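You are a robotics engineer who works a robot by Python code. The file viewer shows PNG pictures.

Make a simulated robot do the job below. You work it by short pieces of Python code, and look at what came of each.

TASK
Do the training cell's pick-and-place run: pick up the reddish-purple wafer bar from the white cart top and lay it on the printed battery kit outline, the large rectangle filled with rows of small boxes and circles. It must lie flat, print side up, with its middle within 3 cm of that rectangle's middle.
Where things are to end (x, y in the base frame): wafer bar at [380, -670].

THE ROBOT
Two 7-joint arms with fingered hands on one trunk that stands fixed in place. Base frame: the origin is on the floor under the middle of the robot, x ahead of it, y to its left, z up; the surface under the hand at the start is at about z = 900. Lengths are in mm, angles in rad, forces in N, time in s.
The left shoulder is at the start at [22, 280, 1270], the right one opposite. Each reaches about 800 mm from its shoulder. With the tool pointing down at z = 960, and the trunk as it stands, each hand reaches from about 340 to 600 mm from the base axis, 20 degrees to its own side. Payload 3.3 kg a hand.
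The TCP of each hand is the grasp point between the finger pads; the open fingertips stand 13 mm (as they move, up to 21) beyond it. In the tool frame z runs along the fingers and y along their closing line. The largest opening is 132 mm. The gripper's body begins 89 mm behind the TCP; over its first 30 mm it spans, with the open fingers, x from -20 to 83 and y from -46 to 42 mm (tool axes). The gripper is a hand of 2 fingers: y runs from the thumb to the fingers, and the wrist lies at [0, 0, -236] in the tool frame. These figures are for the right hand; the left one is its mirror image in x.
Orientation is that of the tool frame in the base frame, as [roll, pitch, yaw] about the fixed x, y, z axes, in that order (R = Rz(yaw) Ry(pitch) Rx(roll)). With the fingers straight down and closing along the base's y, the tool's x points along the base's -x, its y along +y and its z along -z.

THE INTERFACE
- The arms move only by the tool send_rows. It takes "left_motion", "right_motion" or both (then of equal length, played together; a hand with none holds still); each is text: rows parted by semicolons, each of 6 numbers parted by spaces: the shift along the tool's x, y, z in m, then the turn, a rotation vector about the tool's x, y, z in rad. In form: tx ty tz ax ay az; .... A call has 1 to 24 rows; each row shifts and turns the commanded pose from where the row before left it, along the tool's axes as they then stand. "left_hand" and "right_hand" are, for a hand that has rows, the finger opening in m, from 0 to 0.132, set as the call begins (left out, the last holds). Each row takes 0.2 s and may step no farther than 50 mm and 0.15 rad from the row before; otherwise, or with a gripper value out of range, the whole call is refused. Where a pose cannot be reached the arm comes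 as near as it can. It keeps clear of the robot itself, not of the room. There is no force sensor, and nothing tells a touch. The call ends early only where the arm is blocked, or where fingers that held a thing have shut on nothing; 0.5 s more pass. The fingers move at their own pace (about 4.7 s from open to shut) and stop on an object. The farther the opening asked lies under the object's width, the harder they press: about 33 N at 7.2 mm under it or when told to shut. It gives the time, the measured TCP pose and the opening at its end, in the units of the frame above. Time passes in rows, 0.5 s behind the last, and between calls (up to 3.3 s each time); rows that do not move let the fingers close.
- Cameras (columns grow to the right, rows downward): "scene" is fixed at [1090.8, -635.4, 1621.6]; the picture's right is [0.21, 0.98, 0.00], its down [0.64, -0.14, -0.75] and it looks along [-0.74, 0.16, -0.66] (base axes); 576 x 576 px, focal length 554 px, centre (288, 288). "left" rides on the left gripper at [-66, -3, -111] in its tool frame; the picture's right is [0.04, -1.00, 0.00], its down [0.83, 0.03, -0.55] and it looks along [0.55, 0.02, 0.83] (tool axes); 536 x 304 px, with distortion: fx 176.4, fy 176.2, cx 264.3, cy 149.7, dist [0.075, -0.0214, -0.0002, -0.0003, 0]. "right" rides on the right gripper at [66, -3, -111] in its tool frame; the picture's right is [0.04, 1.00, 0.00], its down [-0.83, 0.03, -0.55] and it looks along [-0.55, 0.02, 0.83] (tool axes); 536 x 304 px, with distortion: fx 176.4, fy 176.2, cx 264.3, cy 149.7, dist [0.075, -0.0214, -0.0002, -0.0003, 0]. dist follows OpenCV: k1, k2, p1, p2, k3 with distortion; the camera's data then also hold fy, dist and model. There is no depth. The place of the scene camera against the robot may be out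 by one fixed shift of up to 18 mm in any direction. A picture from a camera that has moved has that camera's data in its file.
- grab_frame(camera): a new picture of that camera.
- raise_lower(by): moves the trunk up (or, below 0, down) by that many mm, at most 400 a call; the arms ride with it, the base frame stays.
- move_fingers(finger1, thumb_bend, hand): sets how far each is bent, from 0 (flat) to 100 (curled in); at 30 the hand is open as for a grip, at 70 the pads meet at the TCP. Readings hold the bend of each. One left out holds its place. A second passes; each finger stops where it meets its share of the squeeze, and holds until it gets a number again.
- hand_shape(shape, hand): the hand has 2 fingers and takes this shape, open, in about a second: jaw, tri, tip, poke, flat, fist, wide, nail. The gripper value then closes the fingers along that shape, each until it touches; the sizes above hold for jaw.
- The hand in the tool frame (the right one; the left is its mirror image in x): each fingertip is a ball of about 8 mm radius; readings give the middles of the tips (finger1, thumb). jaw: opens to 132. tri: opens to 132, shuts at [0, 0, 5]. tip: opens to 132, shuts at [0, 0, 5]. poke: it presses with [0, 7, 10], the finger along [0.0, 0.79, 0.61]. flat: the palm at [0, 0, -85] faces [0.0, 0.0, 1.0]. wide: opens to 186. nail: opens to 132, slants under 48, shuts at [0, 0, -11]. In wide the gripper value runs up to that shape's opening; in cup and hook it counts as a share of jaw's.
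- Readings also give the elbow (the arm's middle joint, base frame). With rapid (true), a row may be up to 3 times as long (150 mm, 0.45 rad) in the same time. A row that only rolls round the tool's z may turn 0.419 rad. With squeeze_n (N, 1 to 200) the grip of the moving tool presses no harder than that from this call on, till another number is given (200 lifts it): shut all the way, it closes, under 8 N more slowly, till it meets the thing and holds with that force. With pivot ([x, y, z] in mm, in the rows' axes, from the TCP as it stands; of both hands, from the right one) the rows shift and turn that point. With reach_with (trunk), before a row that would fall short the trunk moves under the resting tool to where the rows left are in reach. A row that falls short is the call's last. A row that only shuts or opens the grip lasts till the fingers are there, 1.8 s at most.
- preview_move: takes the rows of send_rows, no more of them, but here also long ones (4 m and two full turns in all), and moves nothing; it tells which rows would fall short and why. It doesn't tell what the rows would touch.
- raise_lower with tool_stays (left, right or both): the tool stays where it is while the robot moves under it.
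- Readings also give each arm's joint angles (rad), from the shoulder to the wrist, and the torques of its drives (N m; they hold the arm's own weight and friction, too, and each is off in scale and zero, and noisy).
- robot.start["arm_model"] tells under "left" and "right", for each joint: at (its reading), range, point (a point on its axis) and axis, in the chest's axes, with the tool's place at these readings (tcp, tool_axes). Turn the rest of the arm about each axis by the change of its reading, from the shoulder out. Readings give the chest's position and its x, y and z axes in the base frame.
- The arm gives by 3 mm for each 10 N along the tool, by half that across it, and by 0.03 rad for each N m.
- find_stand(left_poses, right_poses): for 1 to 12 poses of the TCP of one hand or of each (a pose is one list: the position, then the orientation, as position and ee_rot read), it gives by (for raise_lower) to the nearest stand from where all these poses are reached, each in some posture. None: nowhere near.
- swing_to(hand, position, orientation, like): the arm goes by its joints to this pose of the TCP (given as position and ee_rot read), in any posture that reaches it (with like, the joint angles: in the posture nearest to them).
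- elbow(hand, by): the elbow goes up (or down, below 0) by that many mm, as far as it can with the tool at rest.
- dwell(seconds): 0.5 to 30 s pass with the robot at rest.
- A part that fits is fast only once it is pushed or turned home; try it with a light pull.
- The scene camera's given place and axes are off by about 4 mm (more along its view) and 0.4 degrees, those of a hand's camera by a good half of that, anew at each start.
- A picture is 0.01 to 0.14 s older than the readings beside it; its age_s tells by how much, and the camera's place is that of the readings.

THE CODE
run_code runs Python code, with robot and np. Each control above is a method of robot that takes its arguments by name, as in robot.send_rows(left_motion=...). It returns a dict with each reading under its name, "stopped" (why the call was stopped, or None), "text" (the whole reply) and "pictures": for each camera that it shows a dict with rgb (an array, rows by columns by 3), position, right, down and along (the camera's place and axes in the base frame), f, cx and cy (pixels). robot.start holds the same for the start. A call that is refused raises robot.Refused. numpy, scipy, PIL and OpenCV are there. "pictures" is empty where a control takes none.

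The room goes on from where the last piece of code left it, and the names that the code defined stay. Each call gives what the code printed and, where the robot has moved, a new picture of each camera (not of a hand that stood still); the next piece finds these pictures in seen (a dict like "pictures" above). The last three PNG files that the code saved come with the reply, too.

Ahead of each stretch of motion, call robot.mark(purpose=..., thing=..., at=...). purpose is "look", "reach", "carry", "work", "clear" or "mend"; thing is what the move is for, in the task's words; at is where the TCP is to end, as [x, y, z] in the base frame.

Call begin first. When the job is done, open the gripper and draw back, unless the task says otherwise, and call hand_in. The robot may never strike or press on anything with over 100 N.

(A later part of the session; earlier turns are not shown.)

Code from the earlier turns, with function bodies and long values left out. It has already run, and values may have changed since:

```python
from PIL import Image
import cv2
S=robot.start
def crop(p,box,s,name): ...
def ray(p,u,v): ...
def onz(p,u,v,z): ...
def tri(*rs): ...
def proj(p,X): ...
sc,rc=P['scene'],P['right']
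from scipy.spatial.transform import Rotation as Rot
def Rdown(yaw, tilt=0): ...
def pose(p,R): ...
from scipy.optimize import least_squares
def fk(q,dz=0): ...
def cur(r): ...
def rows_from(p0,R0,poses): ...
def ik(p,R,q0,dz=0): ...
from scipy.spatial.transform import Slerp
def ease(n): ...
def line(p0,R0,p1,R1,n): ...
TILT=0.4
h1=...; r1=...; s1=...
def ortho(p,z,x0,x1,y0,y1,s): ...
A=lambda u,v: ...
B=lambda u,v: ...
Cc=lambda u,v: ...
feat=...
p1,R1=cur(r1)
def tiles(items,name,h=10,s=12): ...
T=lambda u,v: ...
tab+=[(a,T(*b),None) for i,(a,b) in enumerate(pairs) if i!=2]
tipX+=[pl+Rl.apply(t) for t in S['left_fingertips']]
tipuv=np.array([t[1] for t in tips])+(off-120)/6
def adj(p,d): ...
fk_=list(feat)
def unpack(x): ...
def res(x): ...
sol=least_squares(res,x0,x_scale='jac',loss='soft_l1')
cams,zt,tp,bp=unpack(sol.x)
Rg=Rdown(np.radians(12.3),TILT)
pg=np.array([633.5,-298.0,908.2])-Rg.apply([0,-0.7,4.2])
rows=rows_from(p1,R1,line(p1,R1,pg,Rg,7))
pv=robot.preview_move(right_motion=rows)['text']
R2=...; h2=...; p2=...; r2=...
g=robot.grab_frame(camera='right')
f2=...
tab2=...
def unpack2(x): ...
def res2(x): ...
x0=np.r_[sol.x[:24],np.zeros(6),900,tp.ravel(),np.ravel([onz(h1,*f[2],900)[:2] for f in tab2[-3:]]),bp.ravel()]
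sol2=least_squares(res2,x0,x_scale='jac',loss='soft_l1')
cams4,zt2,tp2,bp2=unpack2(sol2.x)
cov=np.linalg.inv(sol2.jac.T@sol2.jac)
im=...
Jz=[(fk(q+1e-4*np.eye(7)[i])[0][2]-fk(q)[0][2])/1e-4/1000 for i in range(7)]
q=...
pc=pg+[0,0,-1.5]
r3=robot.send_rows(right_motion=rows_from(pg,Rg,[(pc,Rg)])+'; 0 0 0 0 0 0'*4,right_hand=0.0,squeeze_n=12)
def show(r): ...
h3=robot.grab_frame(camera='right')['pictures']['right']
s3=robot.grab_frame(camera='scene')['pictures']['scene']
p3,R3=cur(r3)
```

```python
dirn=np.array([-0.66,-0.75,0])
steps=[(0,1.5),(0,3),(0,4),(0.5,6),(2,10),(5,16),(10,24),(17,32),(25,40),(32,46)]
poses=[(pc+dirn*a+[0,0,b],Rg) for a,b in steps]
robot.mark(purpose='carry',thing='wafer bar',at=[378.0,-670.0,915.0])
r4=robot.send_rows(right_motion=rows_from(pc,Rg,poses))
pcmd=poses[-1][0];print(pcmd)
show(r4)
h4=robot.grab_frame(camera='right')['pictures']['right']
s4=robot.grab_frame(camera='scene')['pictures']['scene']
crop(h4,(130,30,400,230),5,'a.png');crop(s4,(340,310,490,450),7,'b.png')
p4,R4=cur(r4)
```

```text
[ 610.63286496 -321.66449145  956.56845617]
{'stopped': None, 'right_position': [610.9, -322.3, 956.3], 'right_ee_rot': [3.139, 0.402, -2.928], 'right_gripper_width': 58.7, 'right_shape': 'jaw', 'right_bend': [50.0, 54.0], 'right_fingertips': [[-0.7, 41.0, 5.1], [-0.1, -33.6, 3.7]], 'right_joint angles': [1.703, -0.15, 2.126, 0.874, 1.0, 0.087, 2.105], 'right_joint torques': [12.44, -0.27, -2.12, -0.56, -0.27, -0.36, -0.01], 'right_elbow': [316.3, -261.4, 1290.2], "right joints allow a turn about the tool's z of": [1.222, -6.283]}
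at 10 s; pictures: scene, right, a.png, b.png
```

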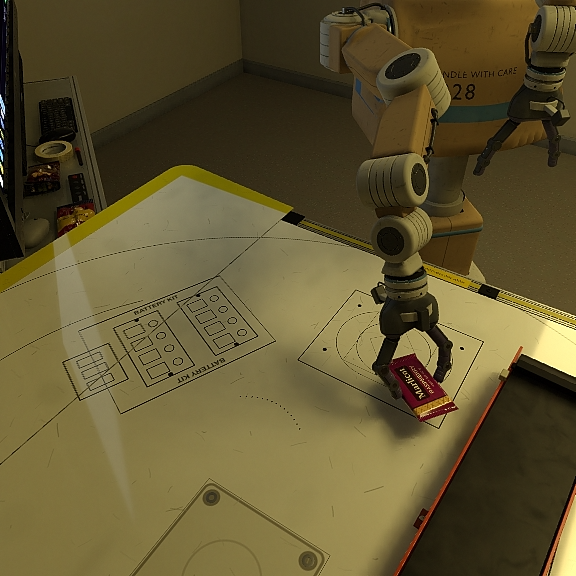

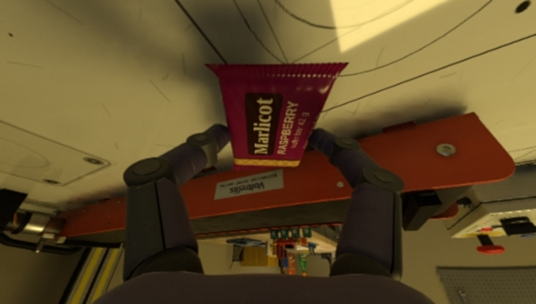

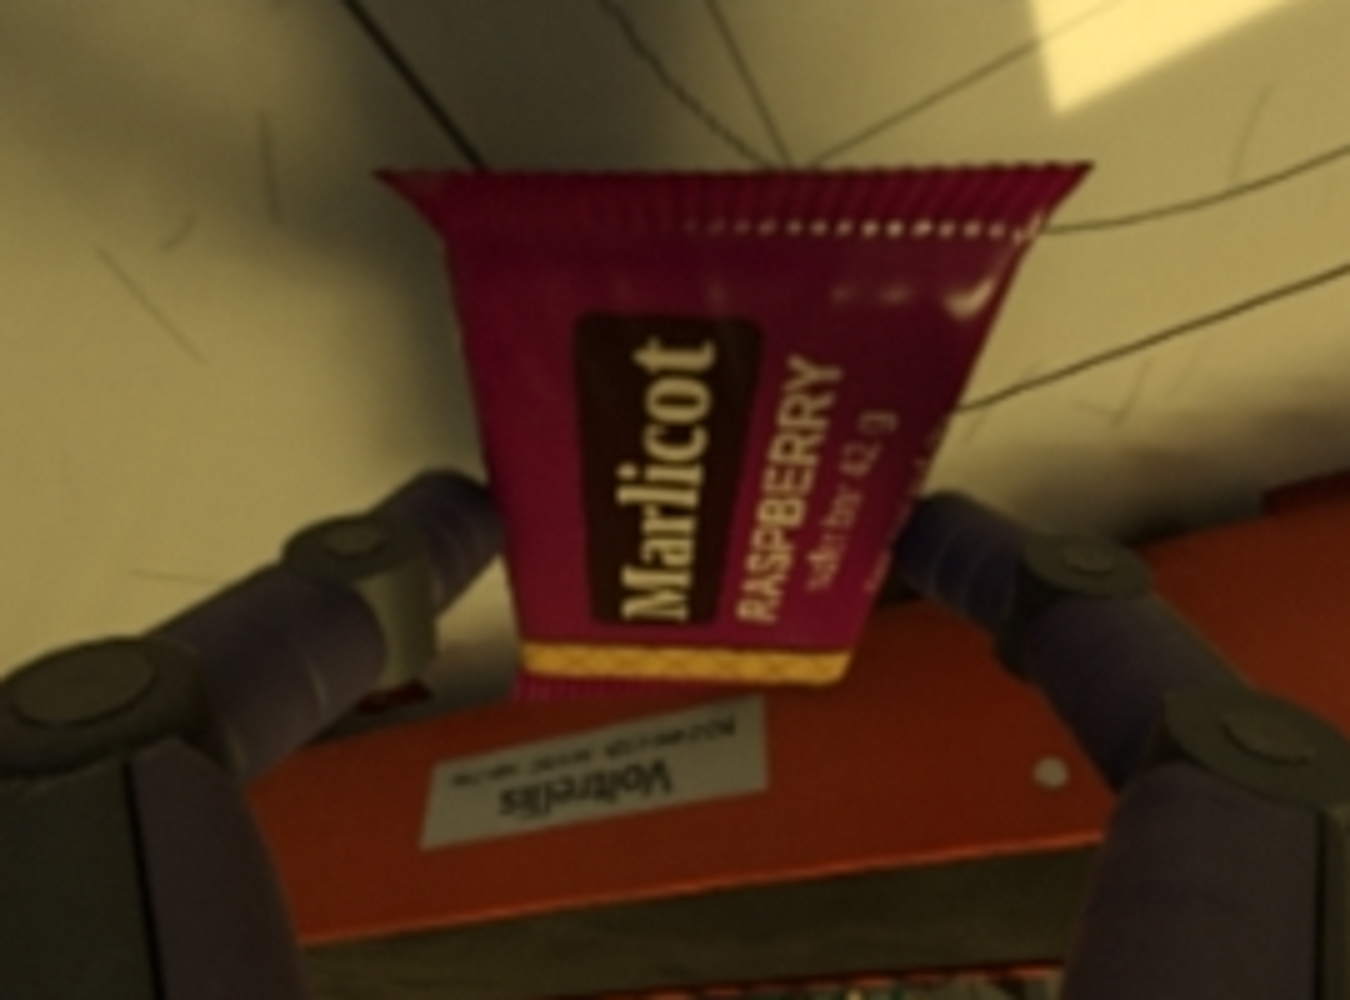

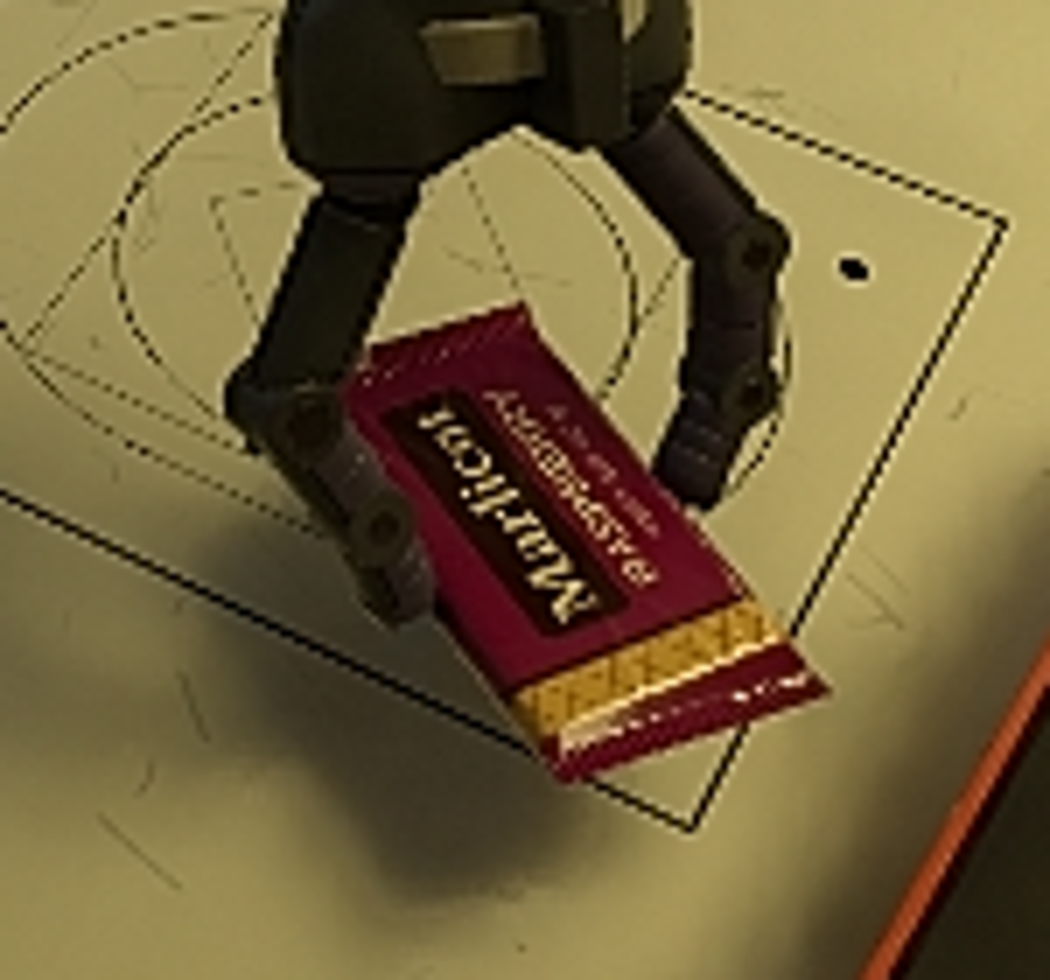

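```python
Rp=Rdown(np.radians(-15),TILT)
pp=np.array([378.5,-671,0])-Rp.apply([0,3.7,4.4]);pp[2]=914.0
N=17;e=list(ease(N))+[1]*5
zs=[959,962,965,967,968,968,968,968,968,967,966,964,961,957,952,946,939,931,924,918.5,915.5,914.0]
sl=Slerp([0,1],Rot.concatenate([Rg,Rp]))
poses=[(np.r_[(pcmd+(pp-pcmd)*s)[:2],z],sl(s)) for s,z in zip(e,zs)]
rows=rows_from(pcmd,Rg,poses)
pv=robot.preview_move(right_motion=rows)['text'];print(pv)
if pv.startswith('every'):
    robot.mark(purpose='carry',thing='wafer bar',at=[float(x) for x in pp])
    r5=robot.send_rows(right_motion=rows);print(pp);show(r5)
    h5=robot.grab_frame(camera='right')['pictures']['right']
    s5=robot.grab_frame(camera='scene')['pictures']['scene']
    crop(h5,(130,30,400,230),5,'a.png');crop(s5,(70,250,290,430),5,'b.png')
```

```text
every row is in reach
right fingertips at the last pose, as now bent (base frame): [[389.0, -635.0, 908.0], [369.0, -707.0, 909.0]]
[ 375.8873129  -674.13045447  914.        ]
{'stopped': 'stopped in row 3 (right hand): the held thing left the tool; the commanded pose is now the measured one', 'right_position': [599.4, -339.9, 963.6], 'right_ee_rot': [3.138, 0.401, -2.949], 'right_gripper_width': 28.8, 'right_shape': 'jaw', 'right_bend': [62.0, 61.0], 'right_fingertips': [[-0.1, 21.7, 5.1], [0.9, -22.0, 4.0]], 'right_joint angles': [1.73, -0.157, 2.096, 0.974, 1.028, 0.042, 2.054], 'right_joint torques': [12.24, -0.61, -2.9, 0.07, -0.18, -0.42, -0.11], 'right_elbow': [314.9, -257.8, 1297.6], "right joints allow a turn about the tool's z of": [1.222, -6.283]}
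at 11 s; pictures: scene, right, a.png, b.png
```

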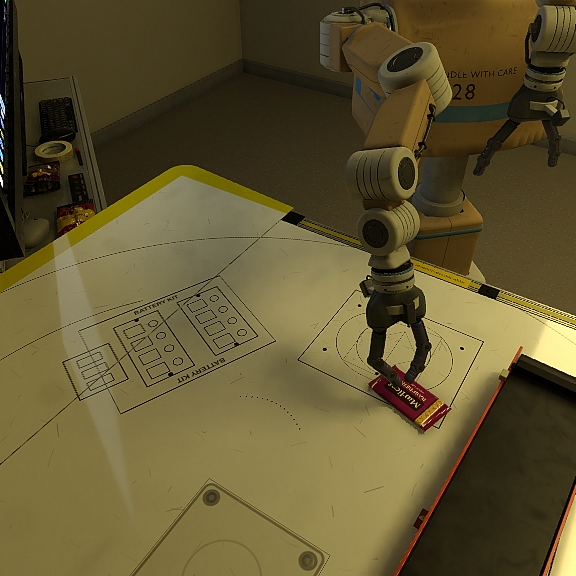

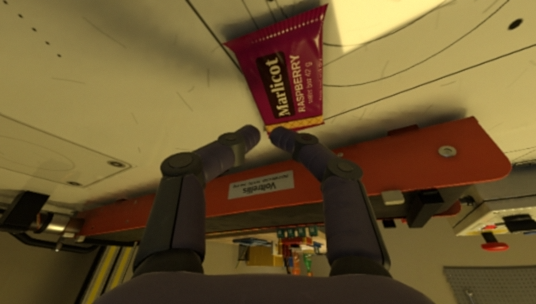

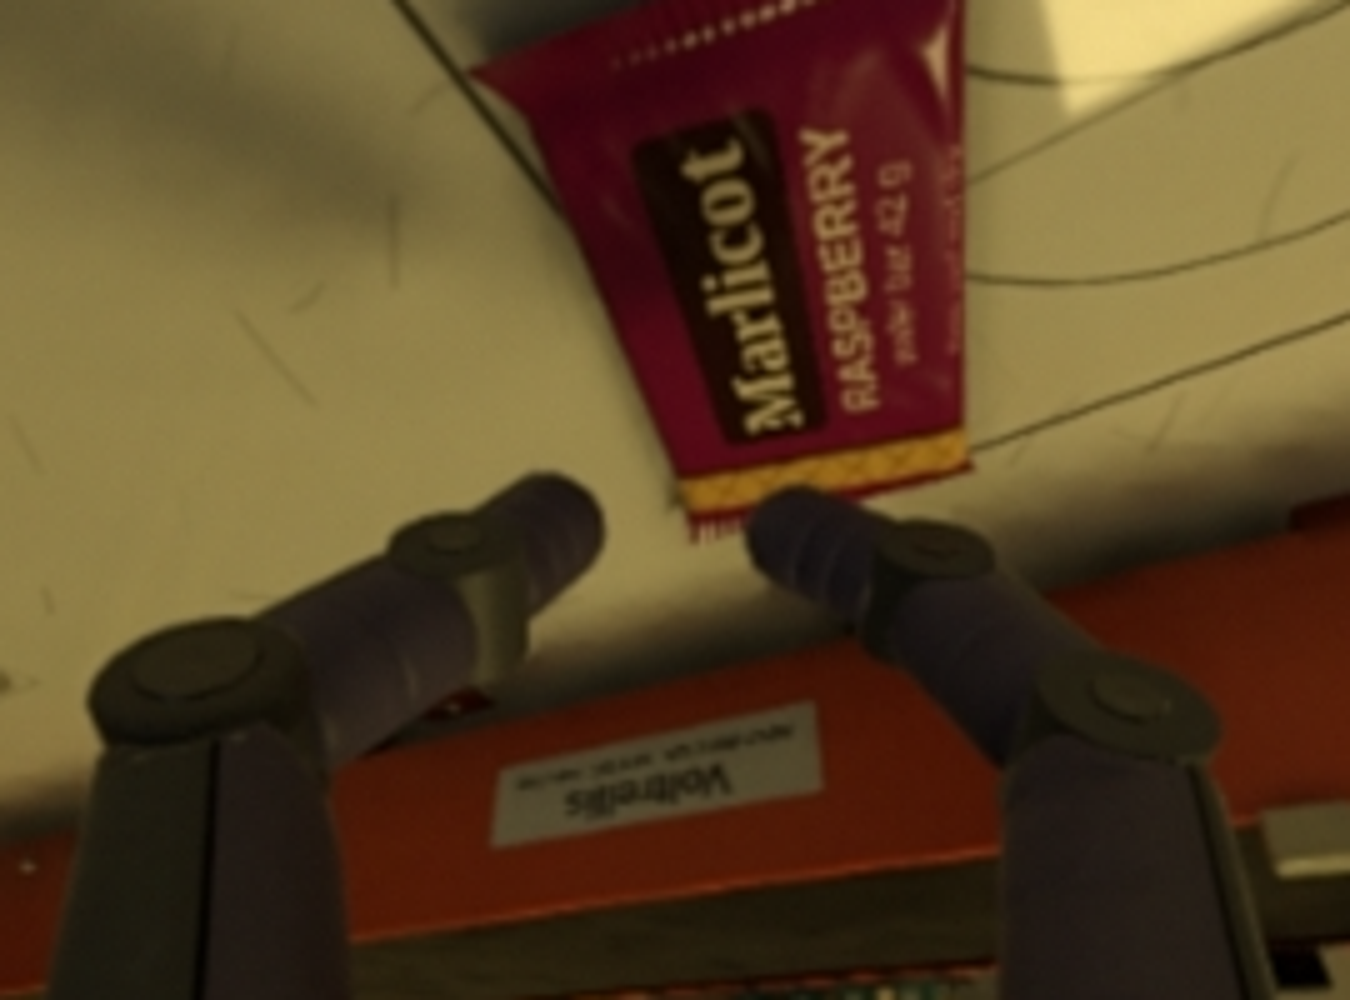

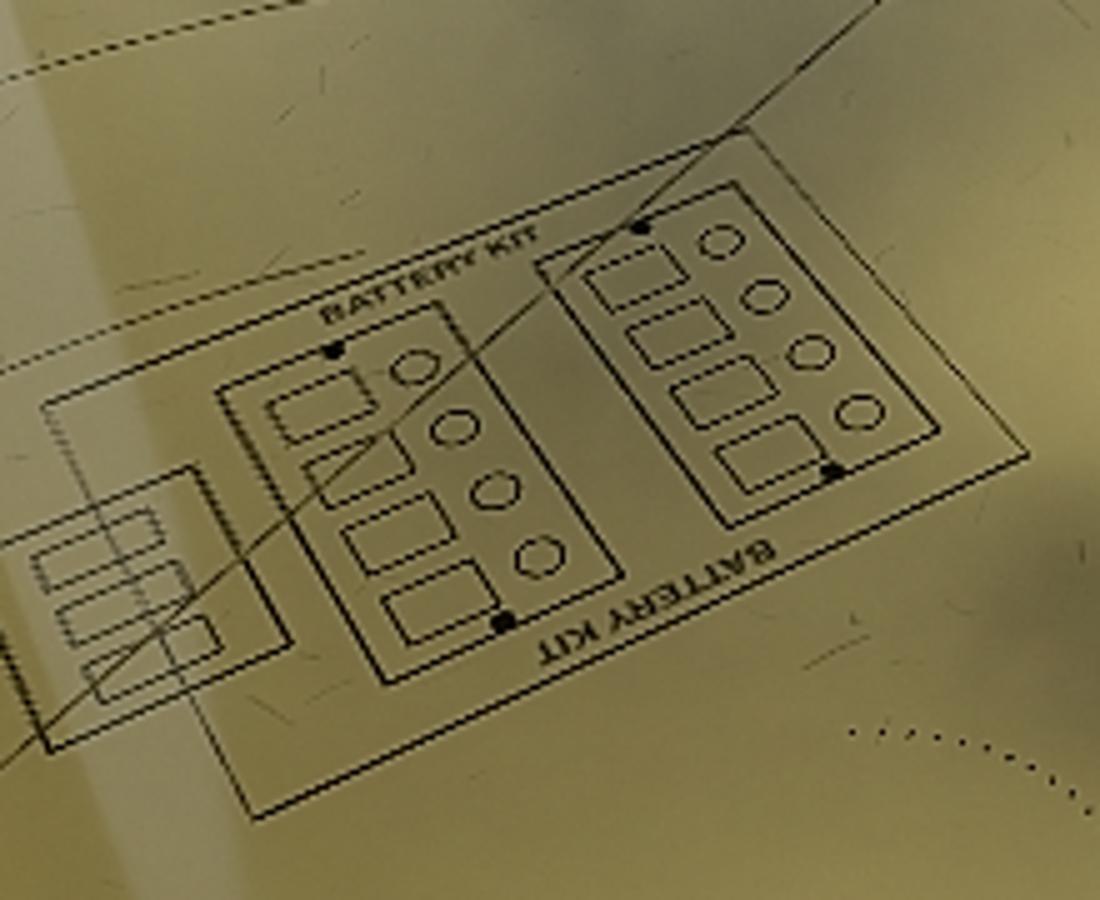

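```python
print([r['time_s'] for r in (r1,r2,r3,r4,r5)])
h6=robot.grab_frame(camera='right')['pictures']['right']
s6=robot.grab_frame(camera='scene')['pictures']['scene']
print(h5['position'],h6['position'])
crop(h6,(170,0,390,180),6,'a.png');crop(s6,(340,320,480,450),8,'b.png')
def br(p,box,s,g=0.5):
    a=(255*(p['rgb']/255.)**g).astype(np.uint8);im=Image.fromarray(a).crop(box);return np.array(im.resize((im.width*s,im.height*s),Image.BICUBIC))
Image.fromarray(np.vstack([br(p,(170,110,370,170),8) for p in (h2,h3,h4,h6)])).save('c.png')
```

```text
[3.6, 5.6, 7.1, 9.8, 10.6]
[ 497.5 -363.1 1041.5] [ 497.5 -362.9 1041.6]
at 11 s; pictures: a.png, b.png, c.png
```

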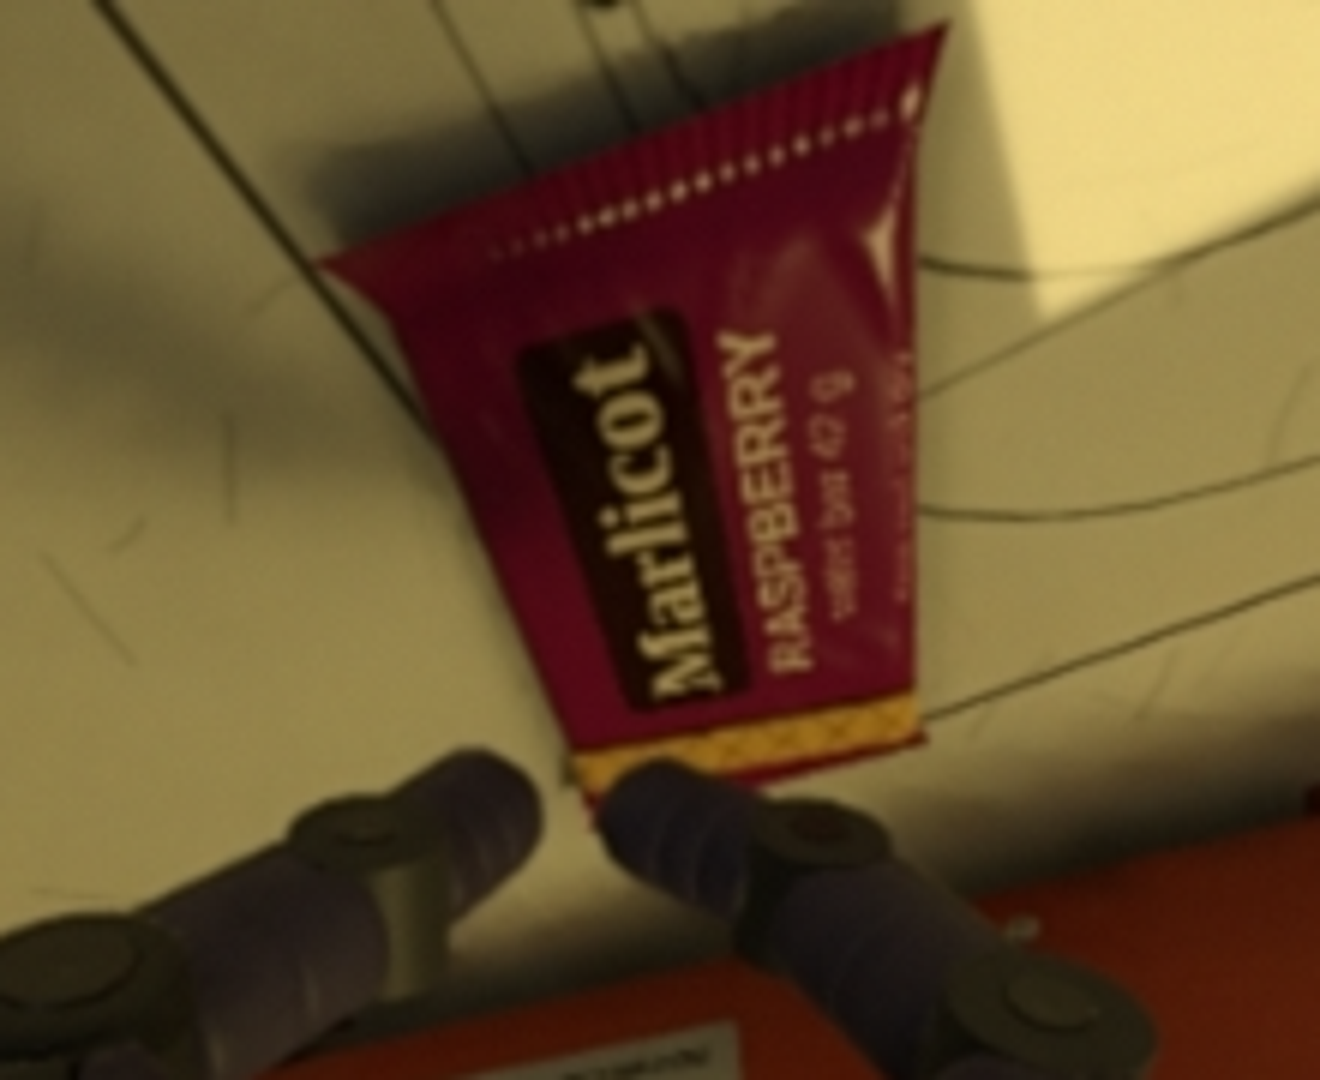

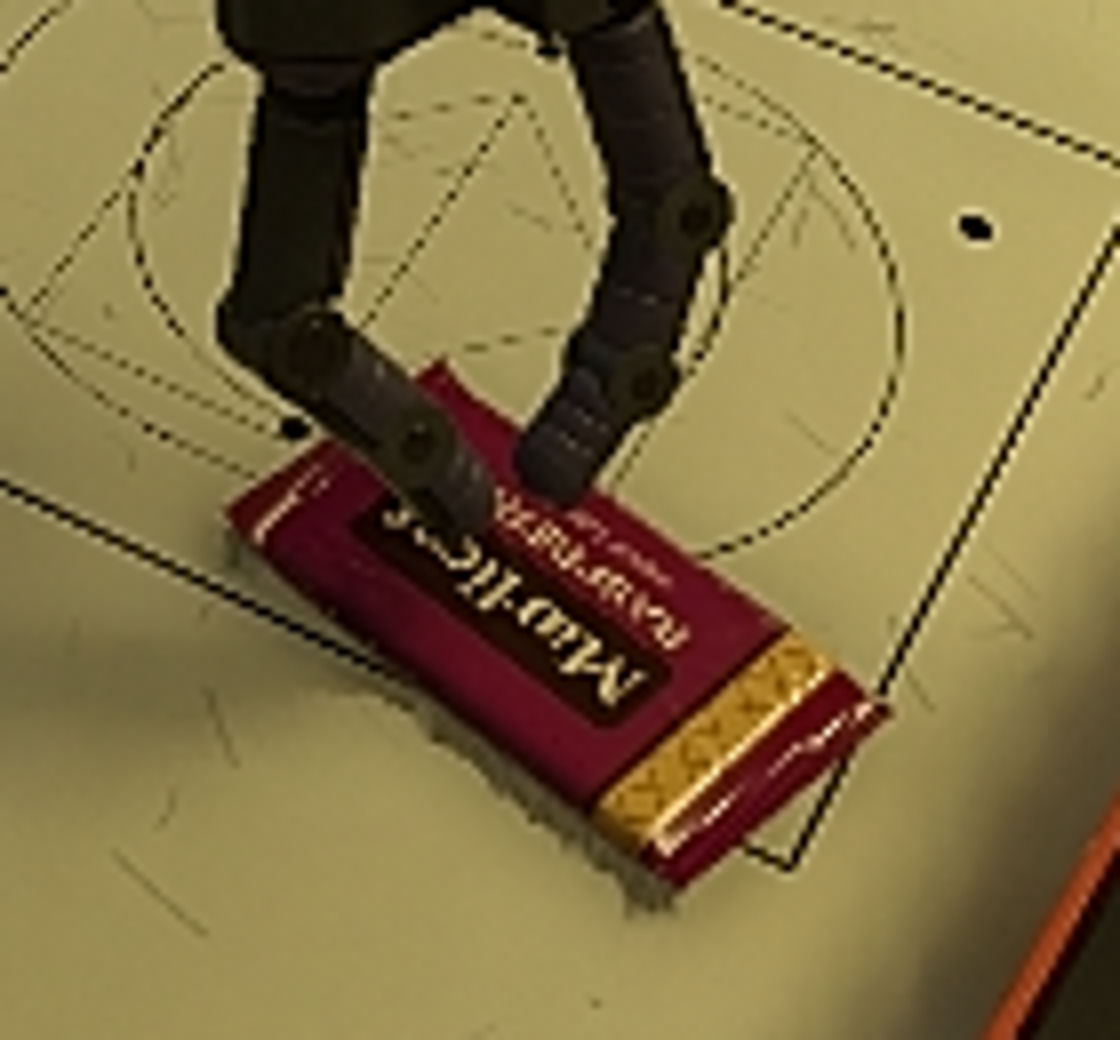

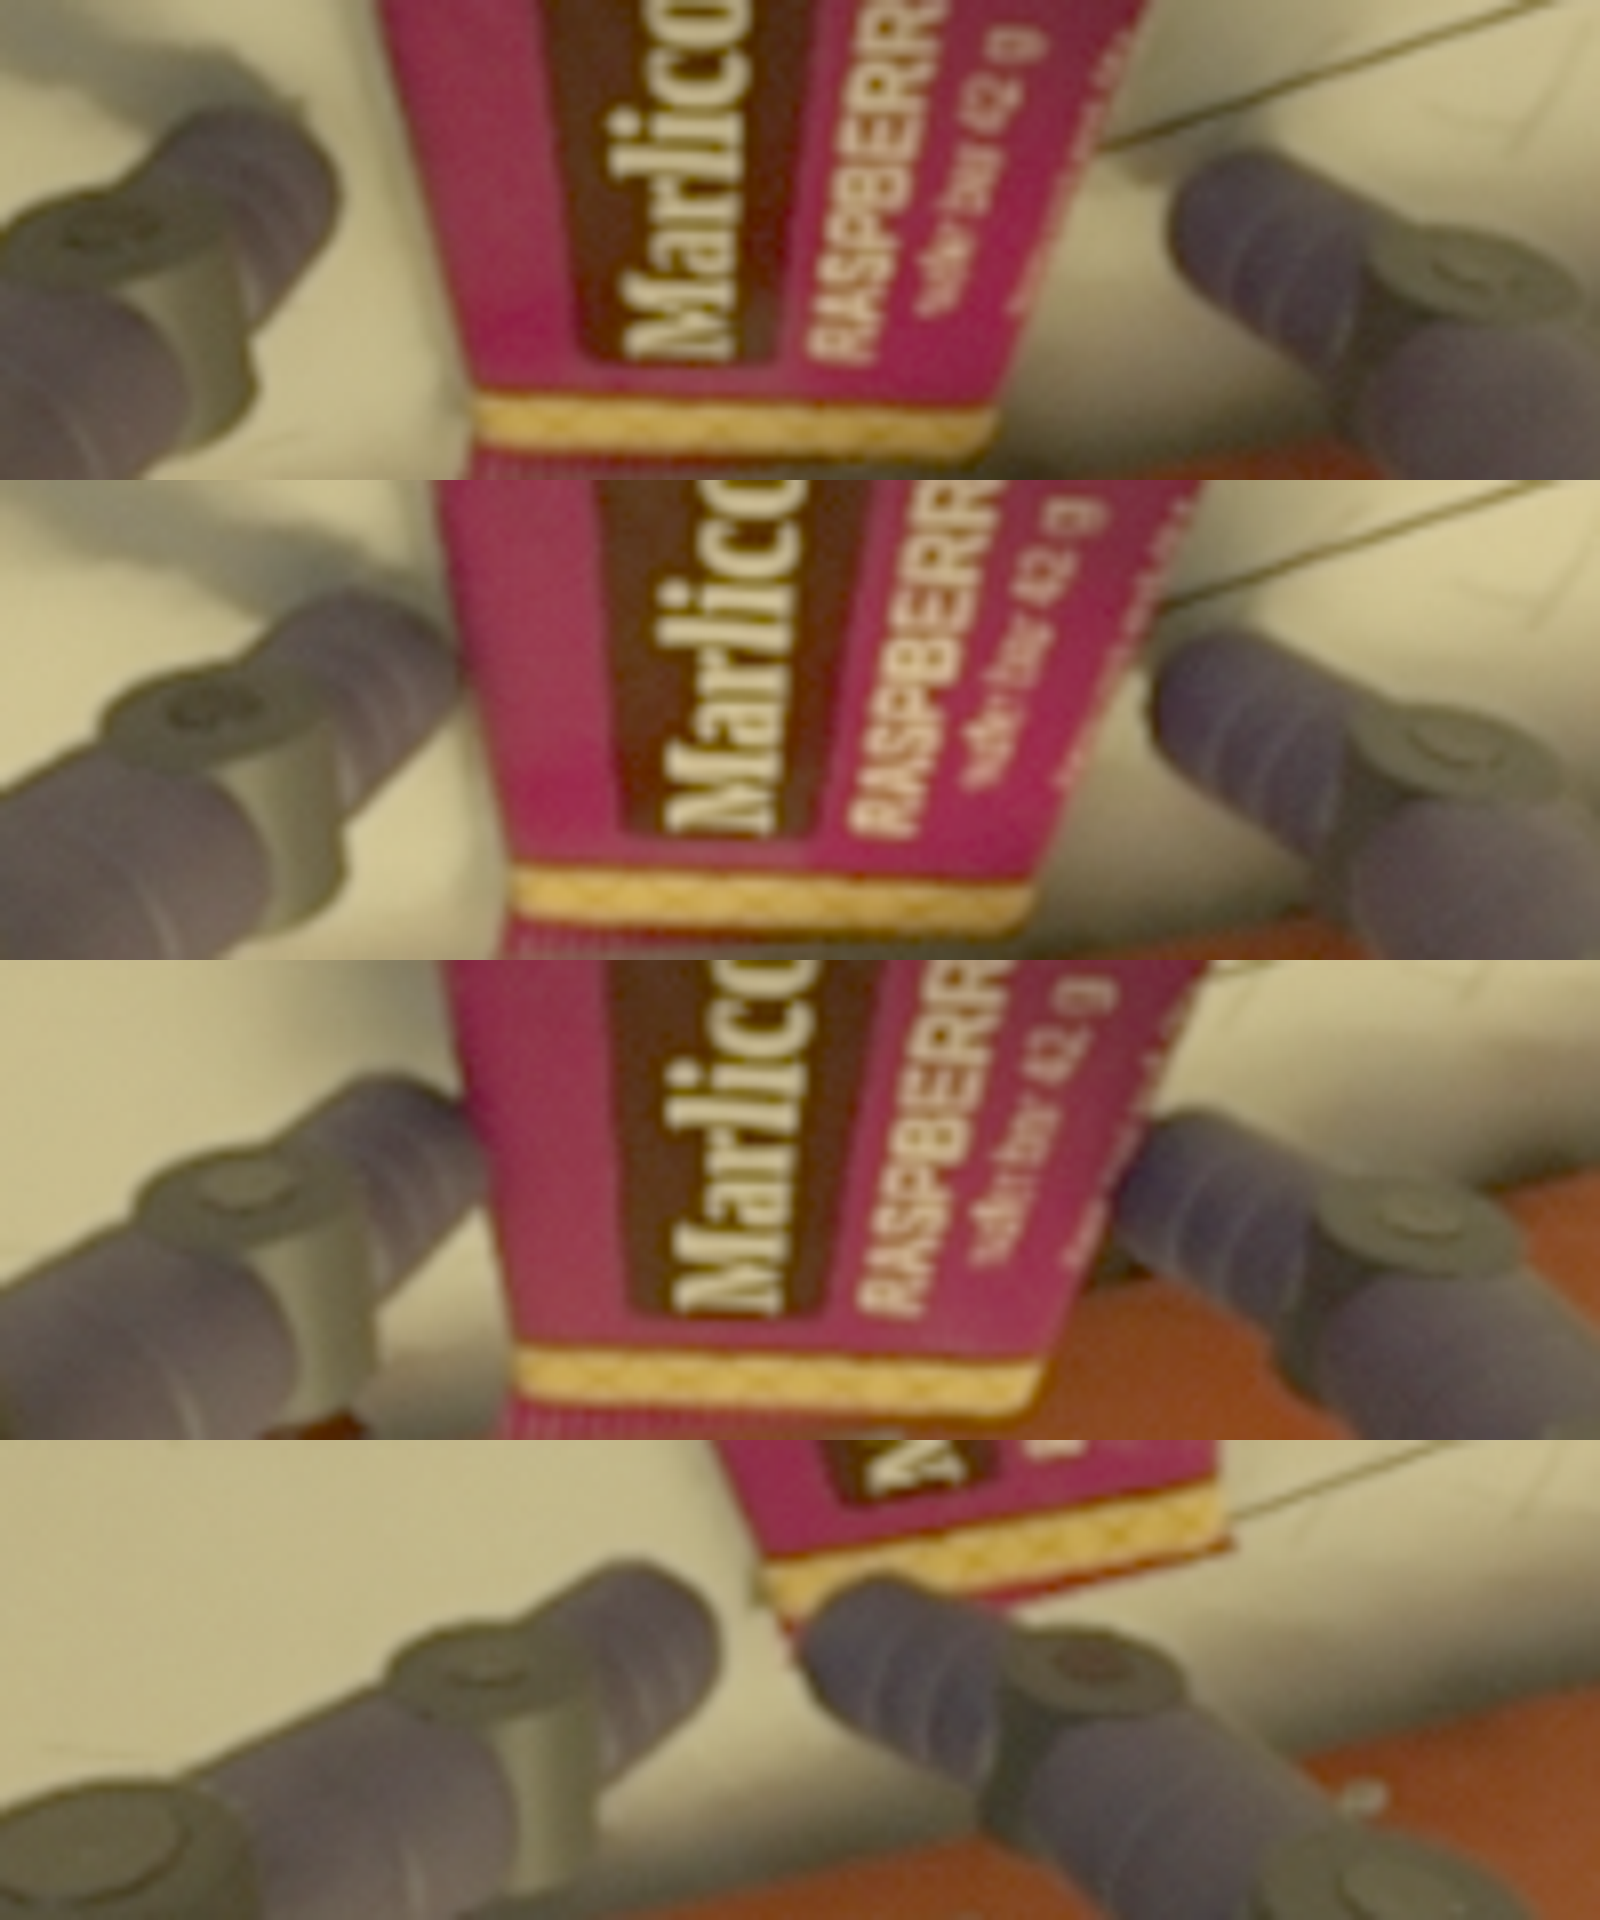

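```python
tab2=tab2[:-2]+tab2[-1:]
x0=np.r_[sol.x[:24],np.zeros(6),900,tp.ravel(),np.ravel([onz(h1,*f[2],900)[:2] for f in tab2[-2:]]),bp.ravel()]
sol2=least_squares(res2,x0,x_scale='jac',loss='soft_l1')
cams4,zt2,tp2,bp2=unpack2(sol2.x);print(zt2,np.sqrt(np.mean(sol2.fun**2)),sol2.x[6:12].round(4));print(bp2.round(1))
SC=cams4[0];HM=sol2.x[6:12]
H6=adj(h6,HM)
D=lambda u,v:(170+u/6,v/6);E=lambda u,v:(340+u/8,320+v/8)
f6={'c1':(E(224,513),D(314,262)),'c2':(E(442,357),D(950,20)),'c3':(E(680,892),D(592,833)),'c4':(E(893,711),D(930,742)),'l1':(E(347,527),D(513,350)),'l3':(E(607,734),D(632,715)),'l4':(E(677,676),D(752,693)),'b1':(E(594,803),D(573,754)),'b2':(E(790,630),D(917,692))}
for k,(a,b) in f6.items(): print(k,tri(ray(SC,*a),ray(H6,*b)))
ed=[onz(H6,*D(*uv),908) for uv in [(403,345),(568,745),(917,200),(917,690)]];print(np.round(ed,1))
for a,b in ((0,1),(2,3)):
    d=ed[b]-ed[a];print(np.degrees(np.arctan2(d[1],d[0])))
Image.fromarray(np.hstack([ortho(p,909.7,510,690,-390,-230,4) for p in (dict(SC,rgb=s6['rgb']),H6)])).save('a.png')
lc=robot.grab_frame(camera='left')['pictures']['left']
Image.fromarray(np.hstack([br(s1,(370,320,420,400),10),br(s1,(430,295,480,375),10),br(sc,(235,175,285,255),10)])).save('b.png')
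```

```text
899.3410282635373 4.950039233762533 [ 7.2260e-01 -8.8400e-02 -1.8986e+00 -1.7000e-03  2.0000e-03  7.0000e-04]
[[ 585.1 -343.4  913.4]
 [ 571.  -276.4  906.4]
 [ 698.2 -319.8  909.2]
 [ 598.5 -323.2  909.9]
 [ 594.2 -302.2  909.4]
 [ 664.1 -309.3  909.8]
 [ 659.7 -288.7  909.7]
 [ 675.4 -320.7  908.3]
 [ 663.1 -260.7  909. ]]
c1 (array([ 564. , -377.4,  914.2]), [0.3, 0.3])
c2 (array([ 529.6, -317. ,  907.9]), [0.6, 0.6])
c3 (array([ 664.2, -319.9,  910.6]), [1.7, 1.7])
c4 (array([ 630.2, -260.9,  903.5]), [0.7, 0.7])
l1 (array([ 570.2, -353.2,  910.9]), [0.2, 0.2])
l3 (array([ 628.5, -320.9,  911.3]), [0.7, 0.7])
l4 (array([ 618.5, -302.4,  911.2]), [0.7, 0.7])
b1 (array([ 642.2, -328.7,  910.3]), [1.0, 1.0])
b2 (array([ 612.2, -275.4,  910.6]), [1.2, 1.2])
[[ 574.7 -366.5  908. ]
 [ 642.9 -328.5  908. ]
 [ 544.8 -311.5  908. ]
 [ 614.4 -272.4  908. ]]
29.113780934402534
29.28864484841533
at 11 s; pictures: a.png, b.png
```

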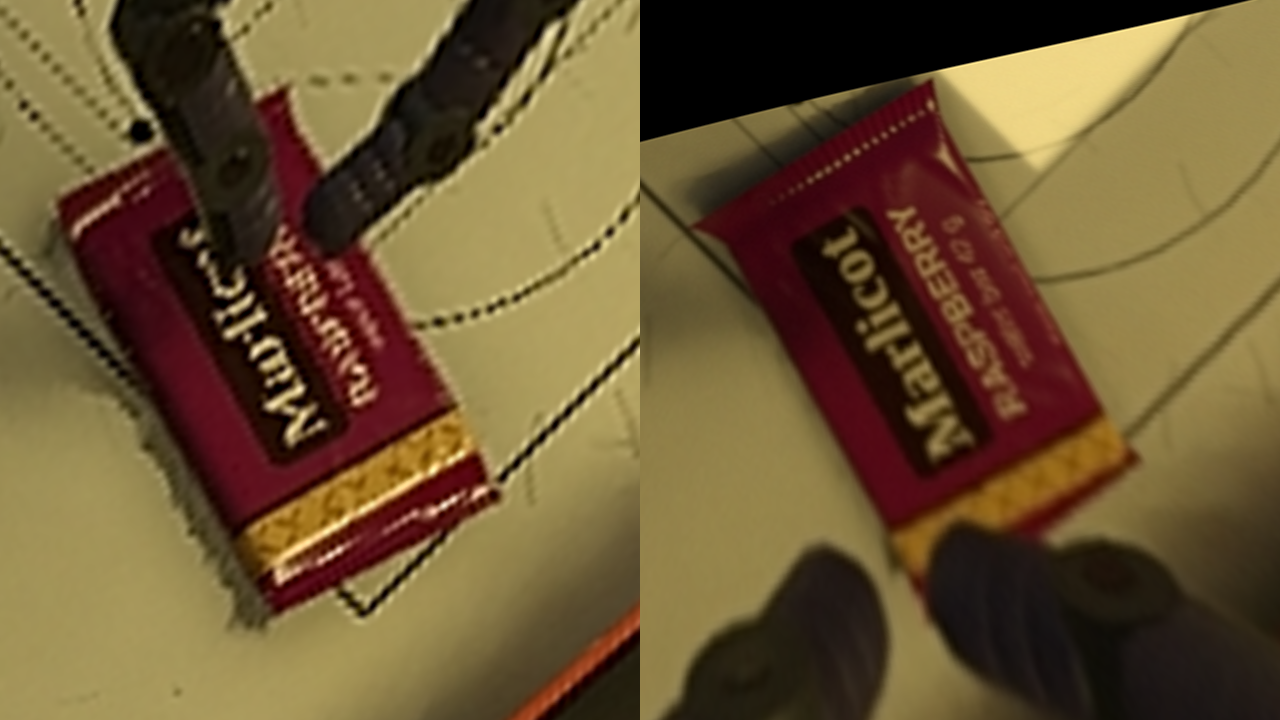

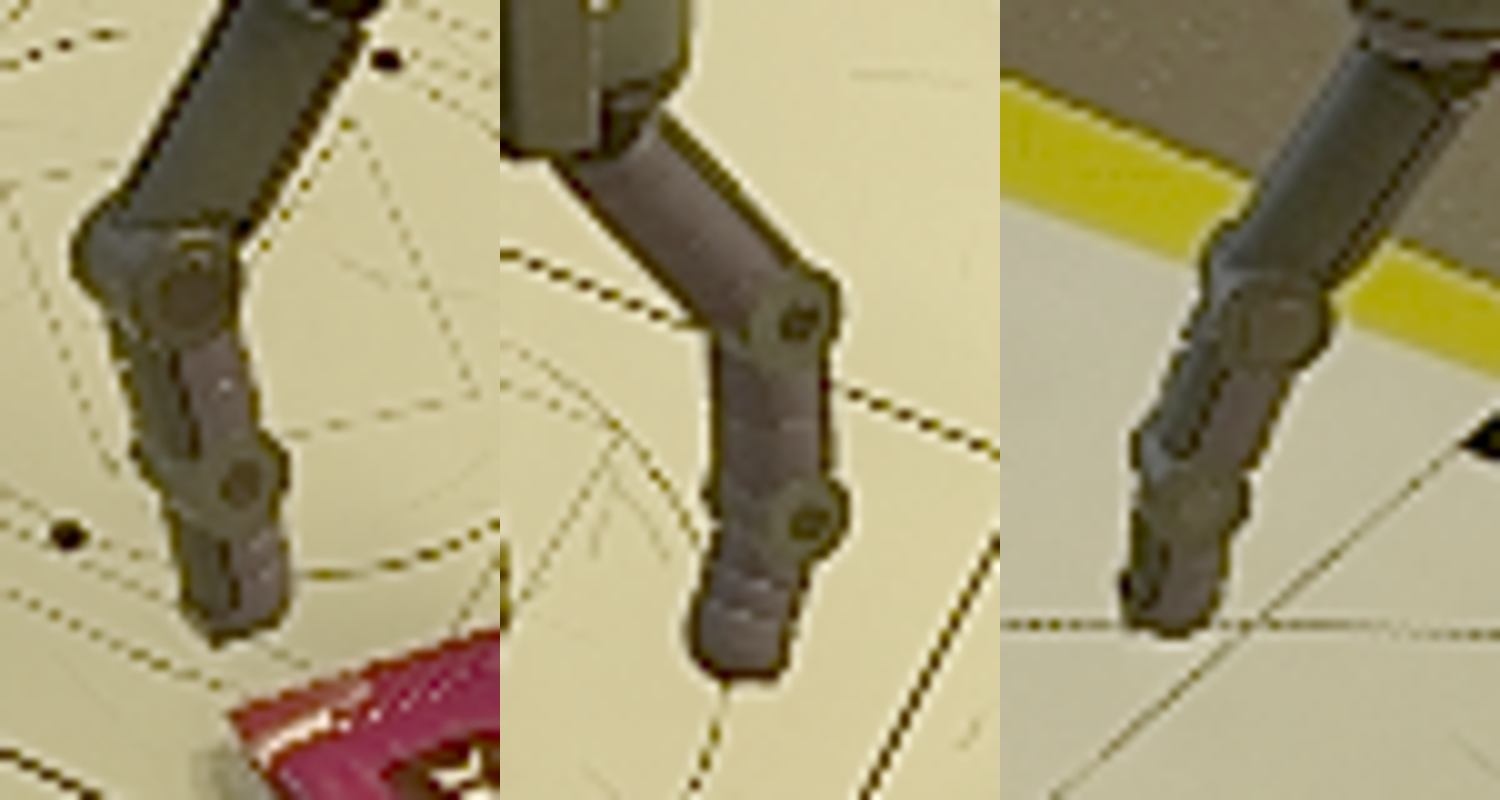

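```python
p5,R5=cur(r5);q5=np.array(r5['right_joint angles'])
for h in (h2,h3,h4): 
    Rm=np.stack([h['right'],h['down'],h['along']],1);print(h['position'])
print(p4+R4.apply([66,-3,-111]))
bc=np.array([596.8,-318.5])
for tilt in [0.2,0.25,0.3,0.35,0.4]:
    R=Rdown(np.radians(29.2),tilt); p=np.r_[bc,910.3]-R.apply([0,-0.5,4.3])
    q,e=ik(p,R,q5);print(tilt,p.round(1),q.round(2),round(e,1))
    for y in (20.5,0,-15):
        Rp=Rdown(np.radians(y),tilt);pp=np.array([378.5,-671,910.3])-Rp.apply([0,0,4.3])
        print('  ',y,ik(pp,Rp,q)[0].round(2),robot.preview_move(right_motion=rows_from(p5,R5,[(p+[0,0,20],R),(p,R),(p+[0,0,20],R),(pp+[0,0,20],Rp),(pp,Rp)]))['text'][:90].split('\n')[0])
```

```text
[ 531.9 -323.6  990.8]
[ 532.8 -322.9  991.3]
[ 509.3 -347.9 1034. ]
[ 509.7988622  -347.59318252 1032.62047467]
0.2 [ 595.8 -318.5  914.5] [1.54 0.11 2.57 0.36 0.92 0.67 1.81] 11.5
   20.5 [1.62 0.89 2.57 0.53 1.02 0.67 1.15] right hand would fall short: row 1, 2, 3 (row 1: joint 3 at its end (1 is at the shoulder)
   0 [1.66 0.75 2.25 0.72 1.08 0.37 1.55] right hand would fall short: row 1, 2, 3 (row 1: joint 3 at its end (1 is at the shoulder)
   -15 [1.73 0.66 2.23 0.9  0.97 0.34 1.7 ] right hand would fall short: row 1, 2, 3 (row 1: joint 3 at its end (1 is at the shoulder)
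0.25 [ 595.6 -318.6  914.5] [1.54 0.13 2.57 0.36 0.92 0.63 1.8 ] 4.6
   20.5 [1.6  0.92 2.57 0.52 1.06 0.61 1.15] every row is in reach
   0 [1.68 0.73 2.22 0.81 1.08 0.28 1.5 ] every row is in reach
   -15 [1.74 0.64 2.2  1.   0.97 0.24 1.66] every row is in reach
0.3 [ 595.4 -318.7  914.4] [1.57 0.1  2.51 0.46 0.92 0.51 1.76] 0.0
   20.5 [1.58 0.94 2.57 0.51 1.1  0.56 1.16] every row is in reach
   0 [1.69 0.72 2.19 0.88 1.09 0.19 1.45] every row is in reach
   -15 [1.75 0.62 2.18 1.07 0.97 0.14 1.62] every row is in reach
0.35 [ 595.3 -318.8  914.3] [1.56 0.05 2.26 0.51 1.04 0.24 1.89] 0.0
   20.5 [1.56 0.97 2.57 0.49 1.15 0.5  1.17] every row is in reach
   0 [ 1.61  0.69  2.04  0.87  1.21 -0.03  1.53] every row is in reach
   -15 [ 1.65  0.57  2.03  1.09  1.11 -0.07  1.7 ] every row is in reach
0.4 [ 595.1 -318.9  914.3] [ 1.57 -0.01  2.14  0.64  1.06  0.05  1.88] 0.0
   20.5 [1.53 0.99 2.57 0.47 1.19 0.43 1.18] every row is in reach
   0 [ 1.57  0.67  1.98  0.9   1.26 -0.16  1.53] every row is in reach
   -15 [ 1.61  0.54  1.97  1.13  1.15 -0.2   1.7 ] every row is in reach
at 11 s; pictures: scene
```

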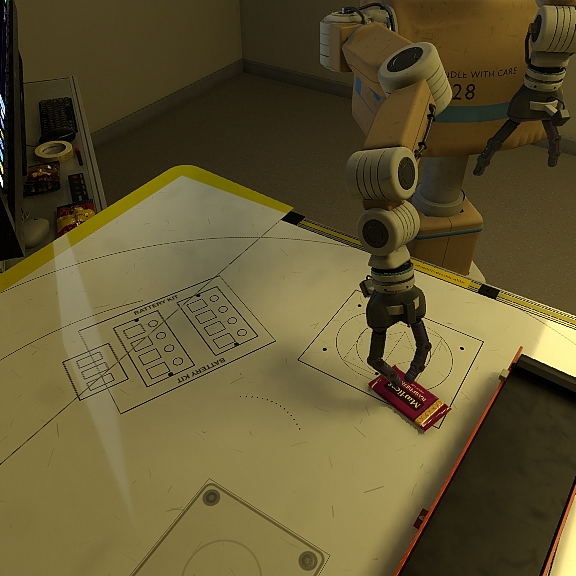

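```python
TILT=0.33
Rg=Rdown(np.radians(29.2),TILT); pg=np.r_[bc,910.2]-Rg.apply([0,-0.5,4.3])
poses=line(p5,R5,pg,Rg,15)+[(pg,Rg)]*6
zs=list(np.linspace(p5[2],936,16)[1:])+[932,927,922,918,915.5,pg[2]]
poses=[(np.r_[p[:2],z],R) for (p,R),z in zip(poses,zs)]
rows=rows_from(p5,R5,poses)
pv=robot.preview_move(right_motion=rows)['text'];print(pv)
if pv.startswith('every'):
    robot.mark(purpose='mend',thing='wafer bar',at=[float(x) for x in pg])
    r7=robot.send_rows(right_motion=rows,right_hand=0.075);print(pg,Rg.as_euler('xyz'));show(r7)
    h7=robot.grab_frame(camera='right')['pictures']['right']
    s7=robot.grab_frame(camera='scene')['pictures']['scene']
    crop(h7,(130,30,400,230),5,'a.png');crop(s7,(340,320,480,450),8,'b.png')
    p7,R7=cur(r7)
    for t in r7['right_fingertips']: print(p7+R7.apply(t))
```

```text
every row is in reach
right fingertips at the last pose, as now bent (base frame): [[591.0, -308.0, 909.0], [602.0, -327.0, 909.0]]
[ 595.33975362 -318.7433153   914.26798208] [ 3.14159265  0.33       -2.63195651]
{'stopped': None, 'right_position': [596.6, -318.3, 914.9], 'right_ee_rot': [3.137, 0.331, -2.637], 'right_gripper_width': 74.3, 'right_shape': 'jaw', 'right_bend': [48.0, 47.0], 'right_fingertips': [[0.1, 44.3, 4.5], [0.4, -46.6, 4.6]], 'right_joint angles': [1.557, 0.044, 2.204, 0.483, 1.079, 0.229, 1.95], 'right_joint torques': [10.9, -0.6, -0.37, -0.33, 0.0, 0.14, -0.1], 'right_elbow': [310.6, -315.5, 1246.1], "right joints allow a turn about the tool's z of": [1.396, -5.061]}
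[ 576.31286792 -278.87403261  910.80422569]
[ 620.1567259  -358.49991843  910.21734871]
at 16 s; pictures: scene, right, a.png, b.png
```

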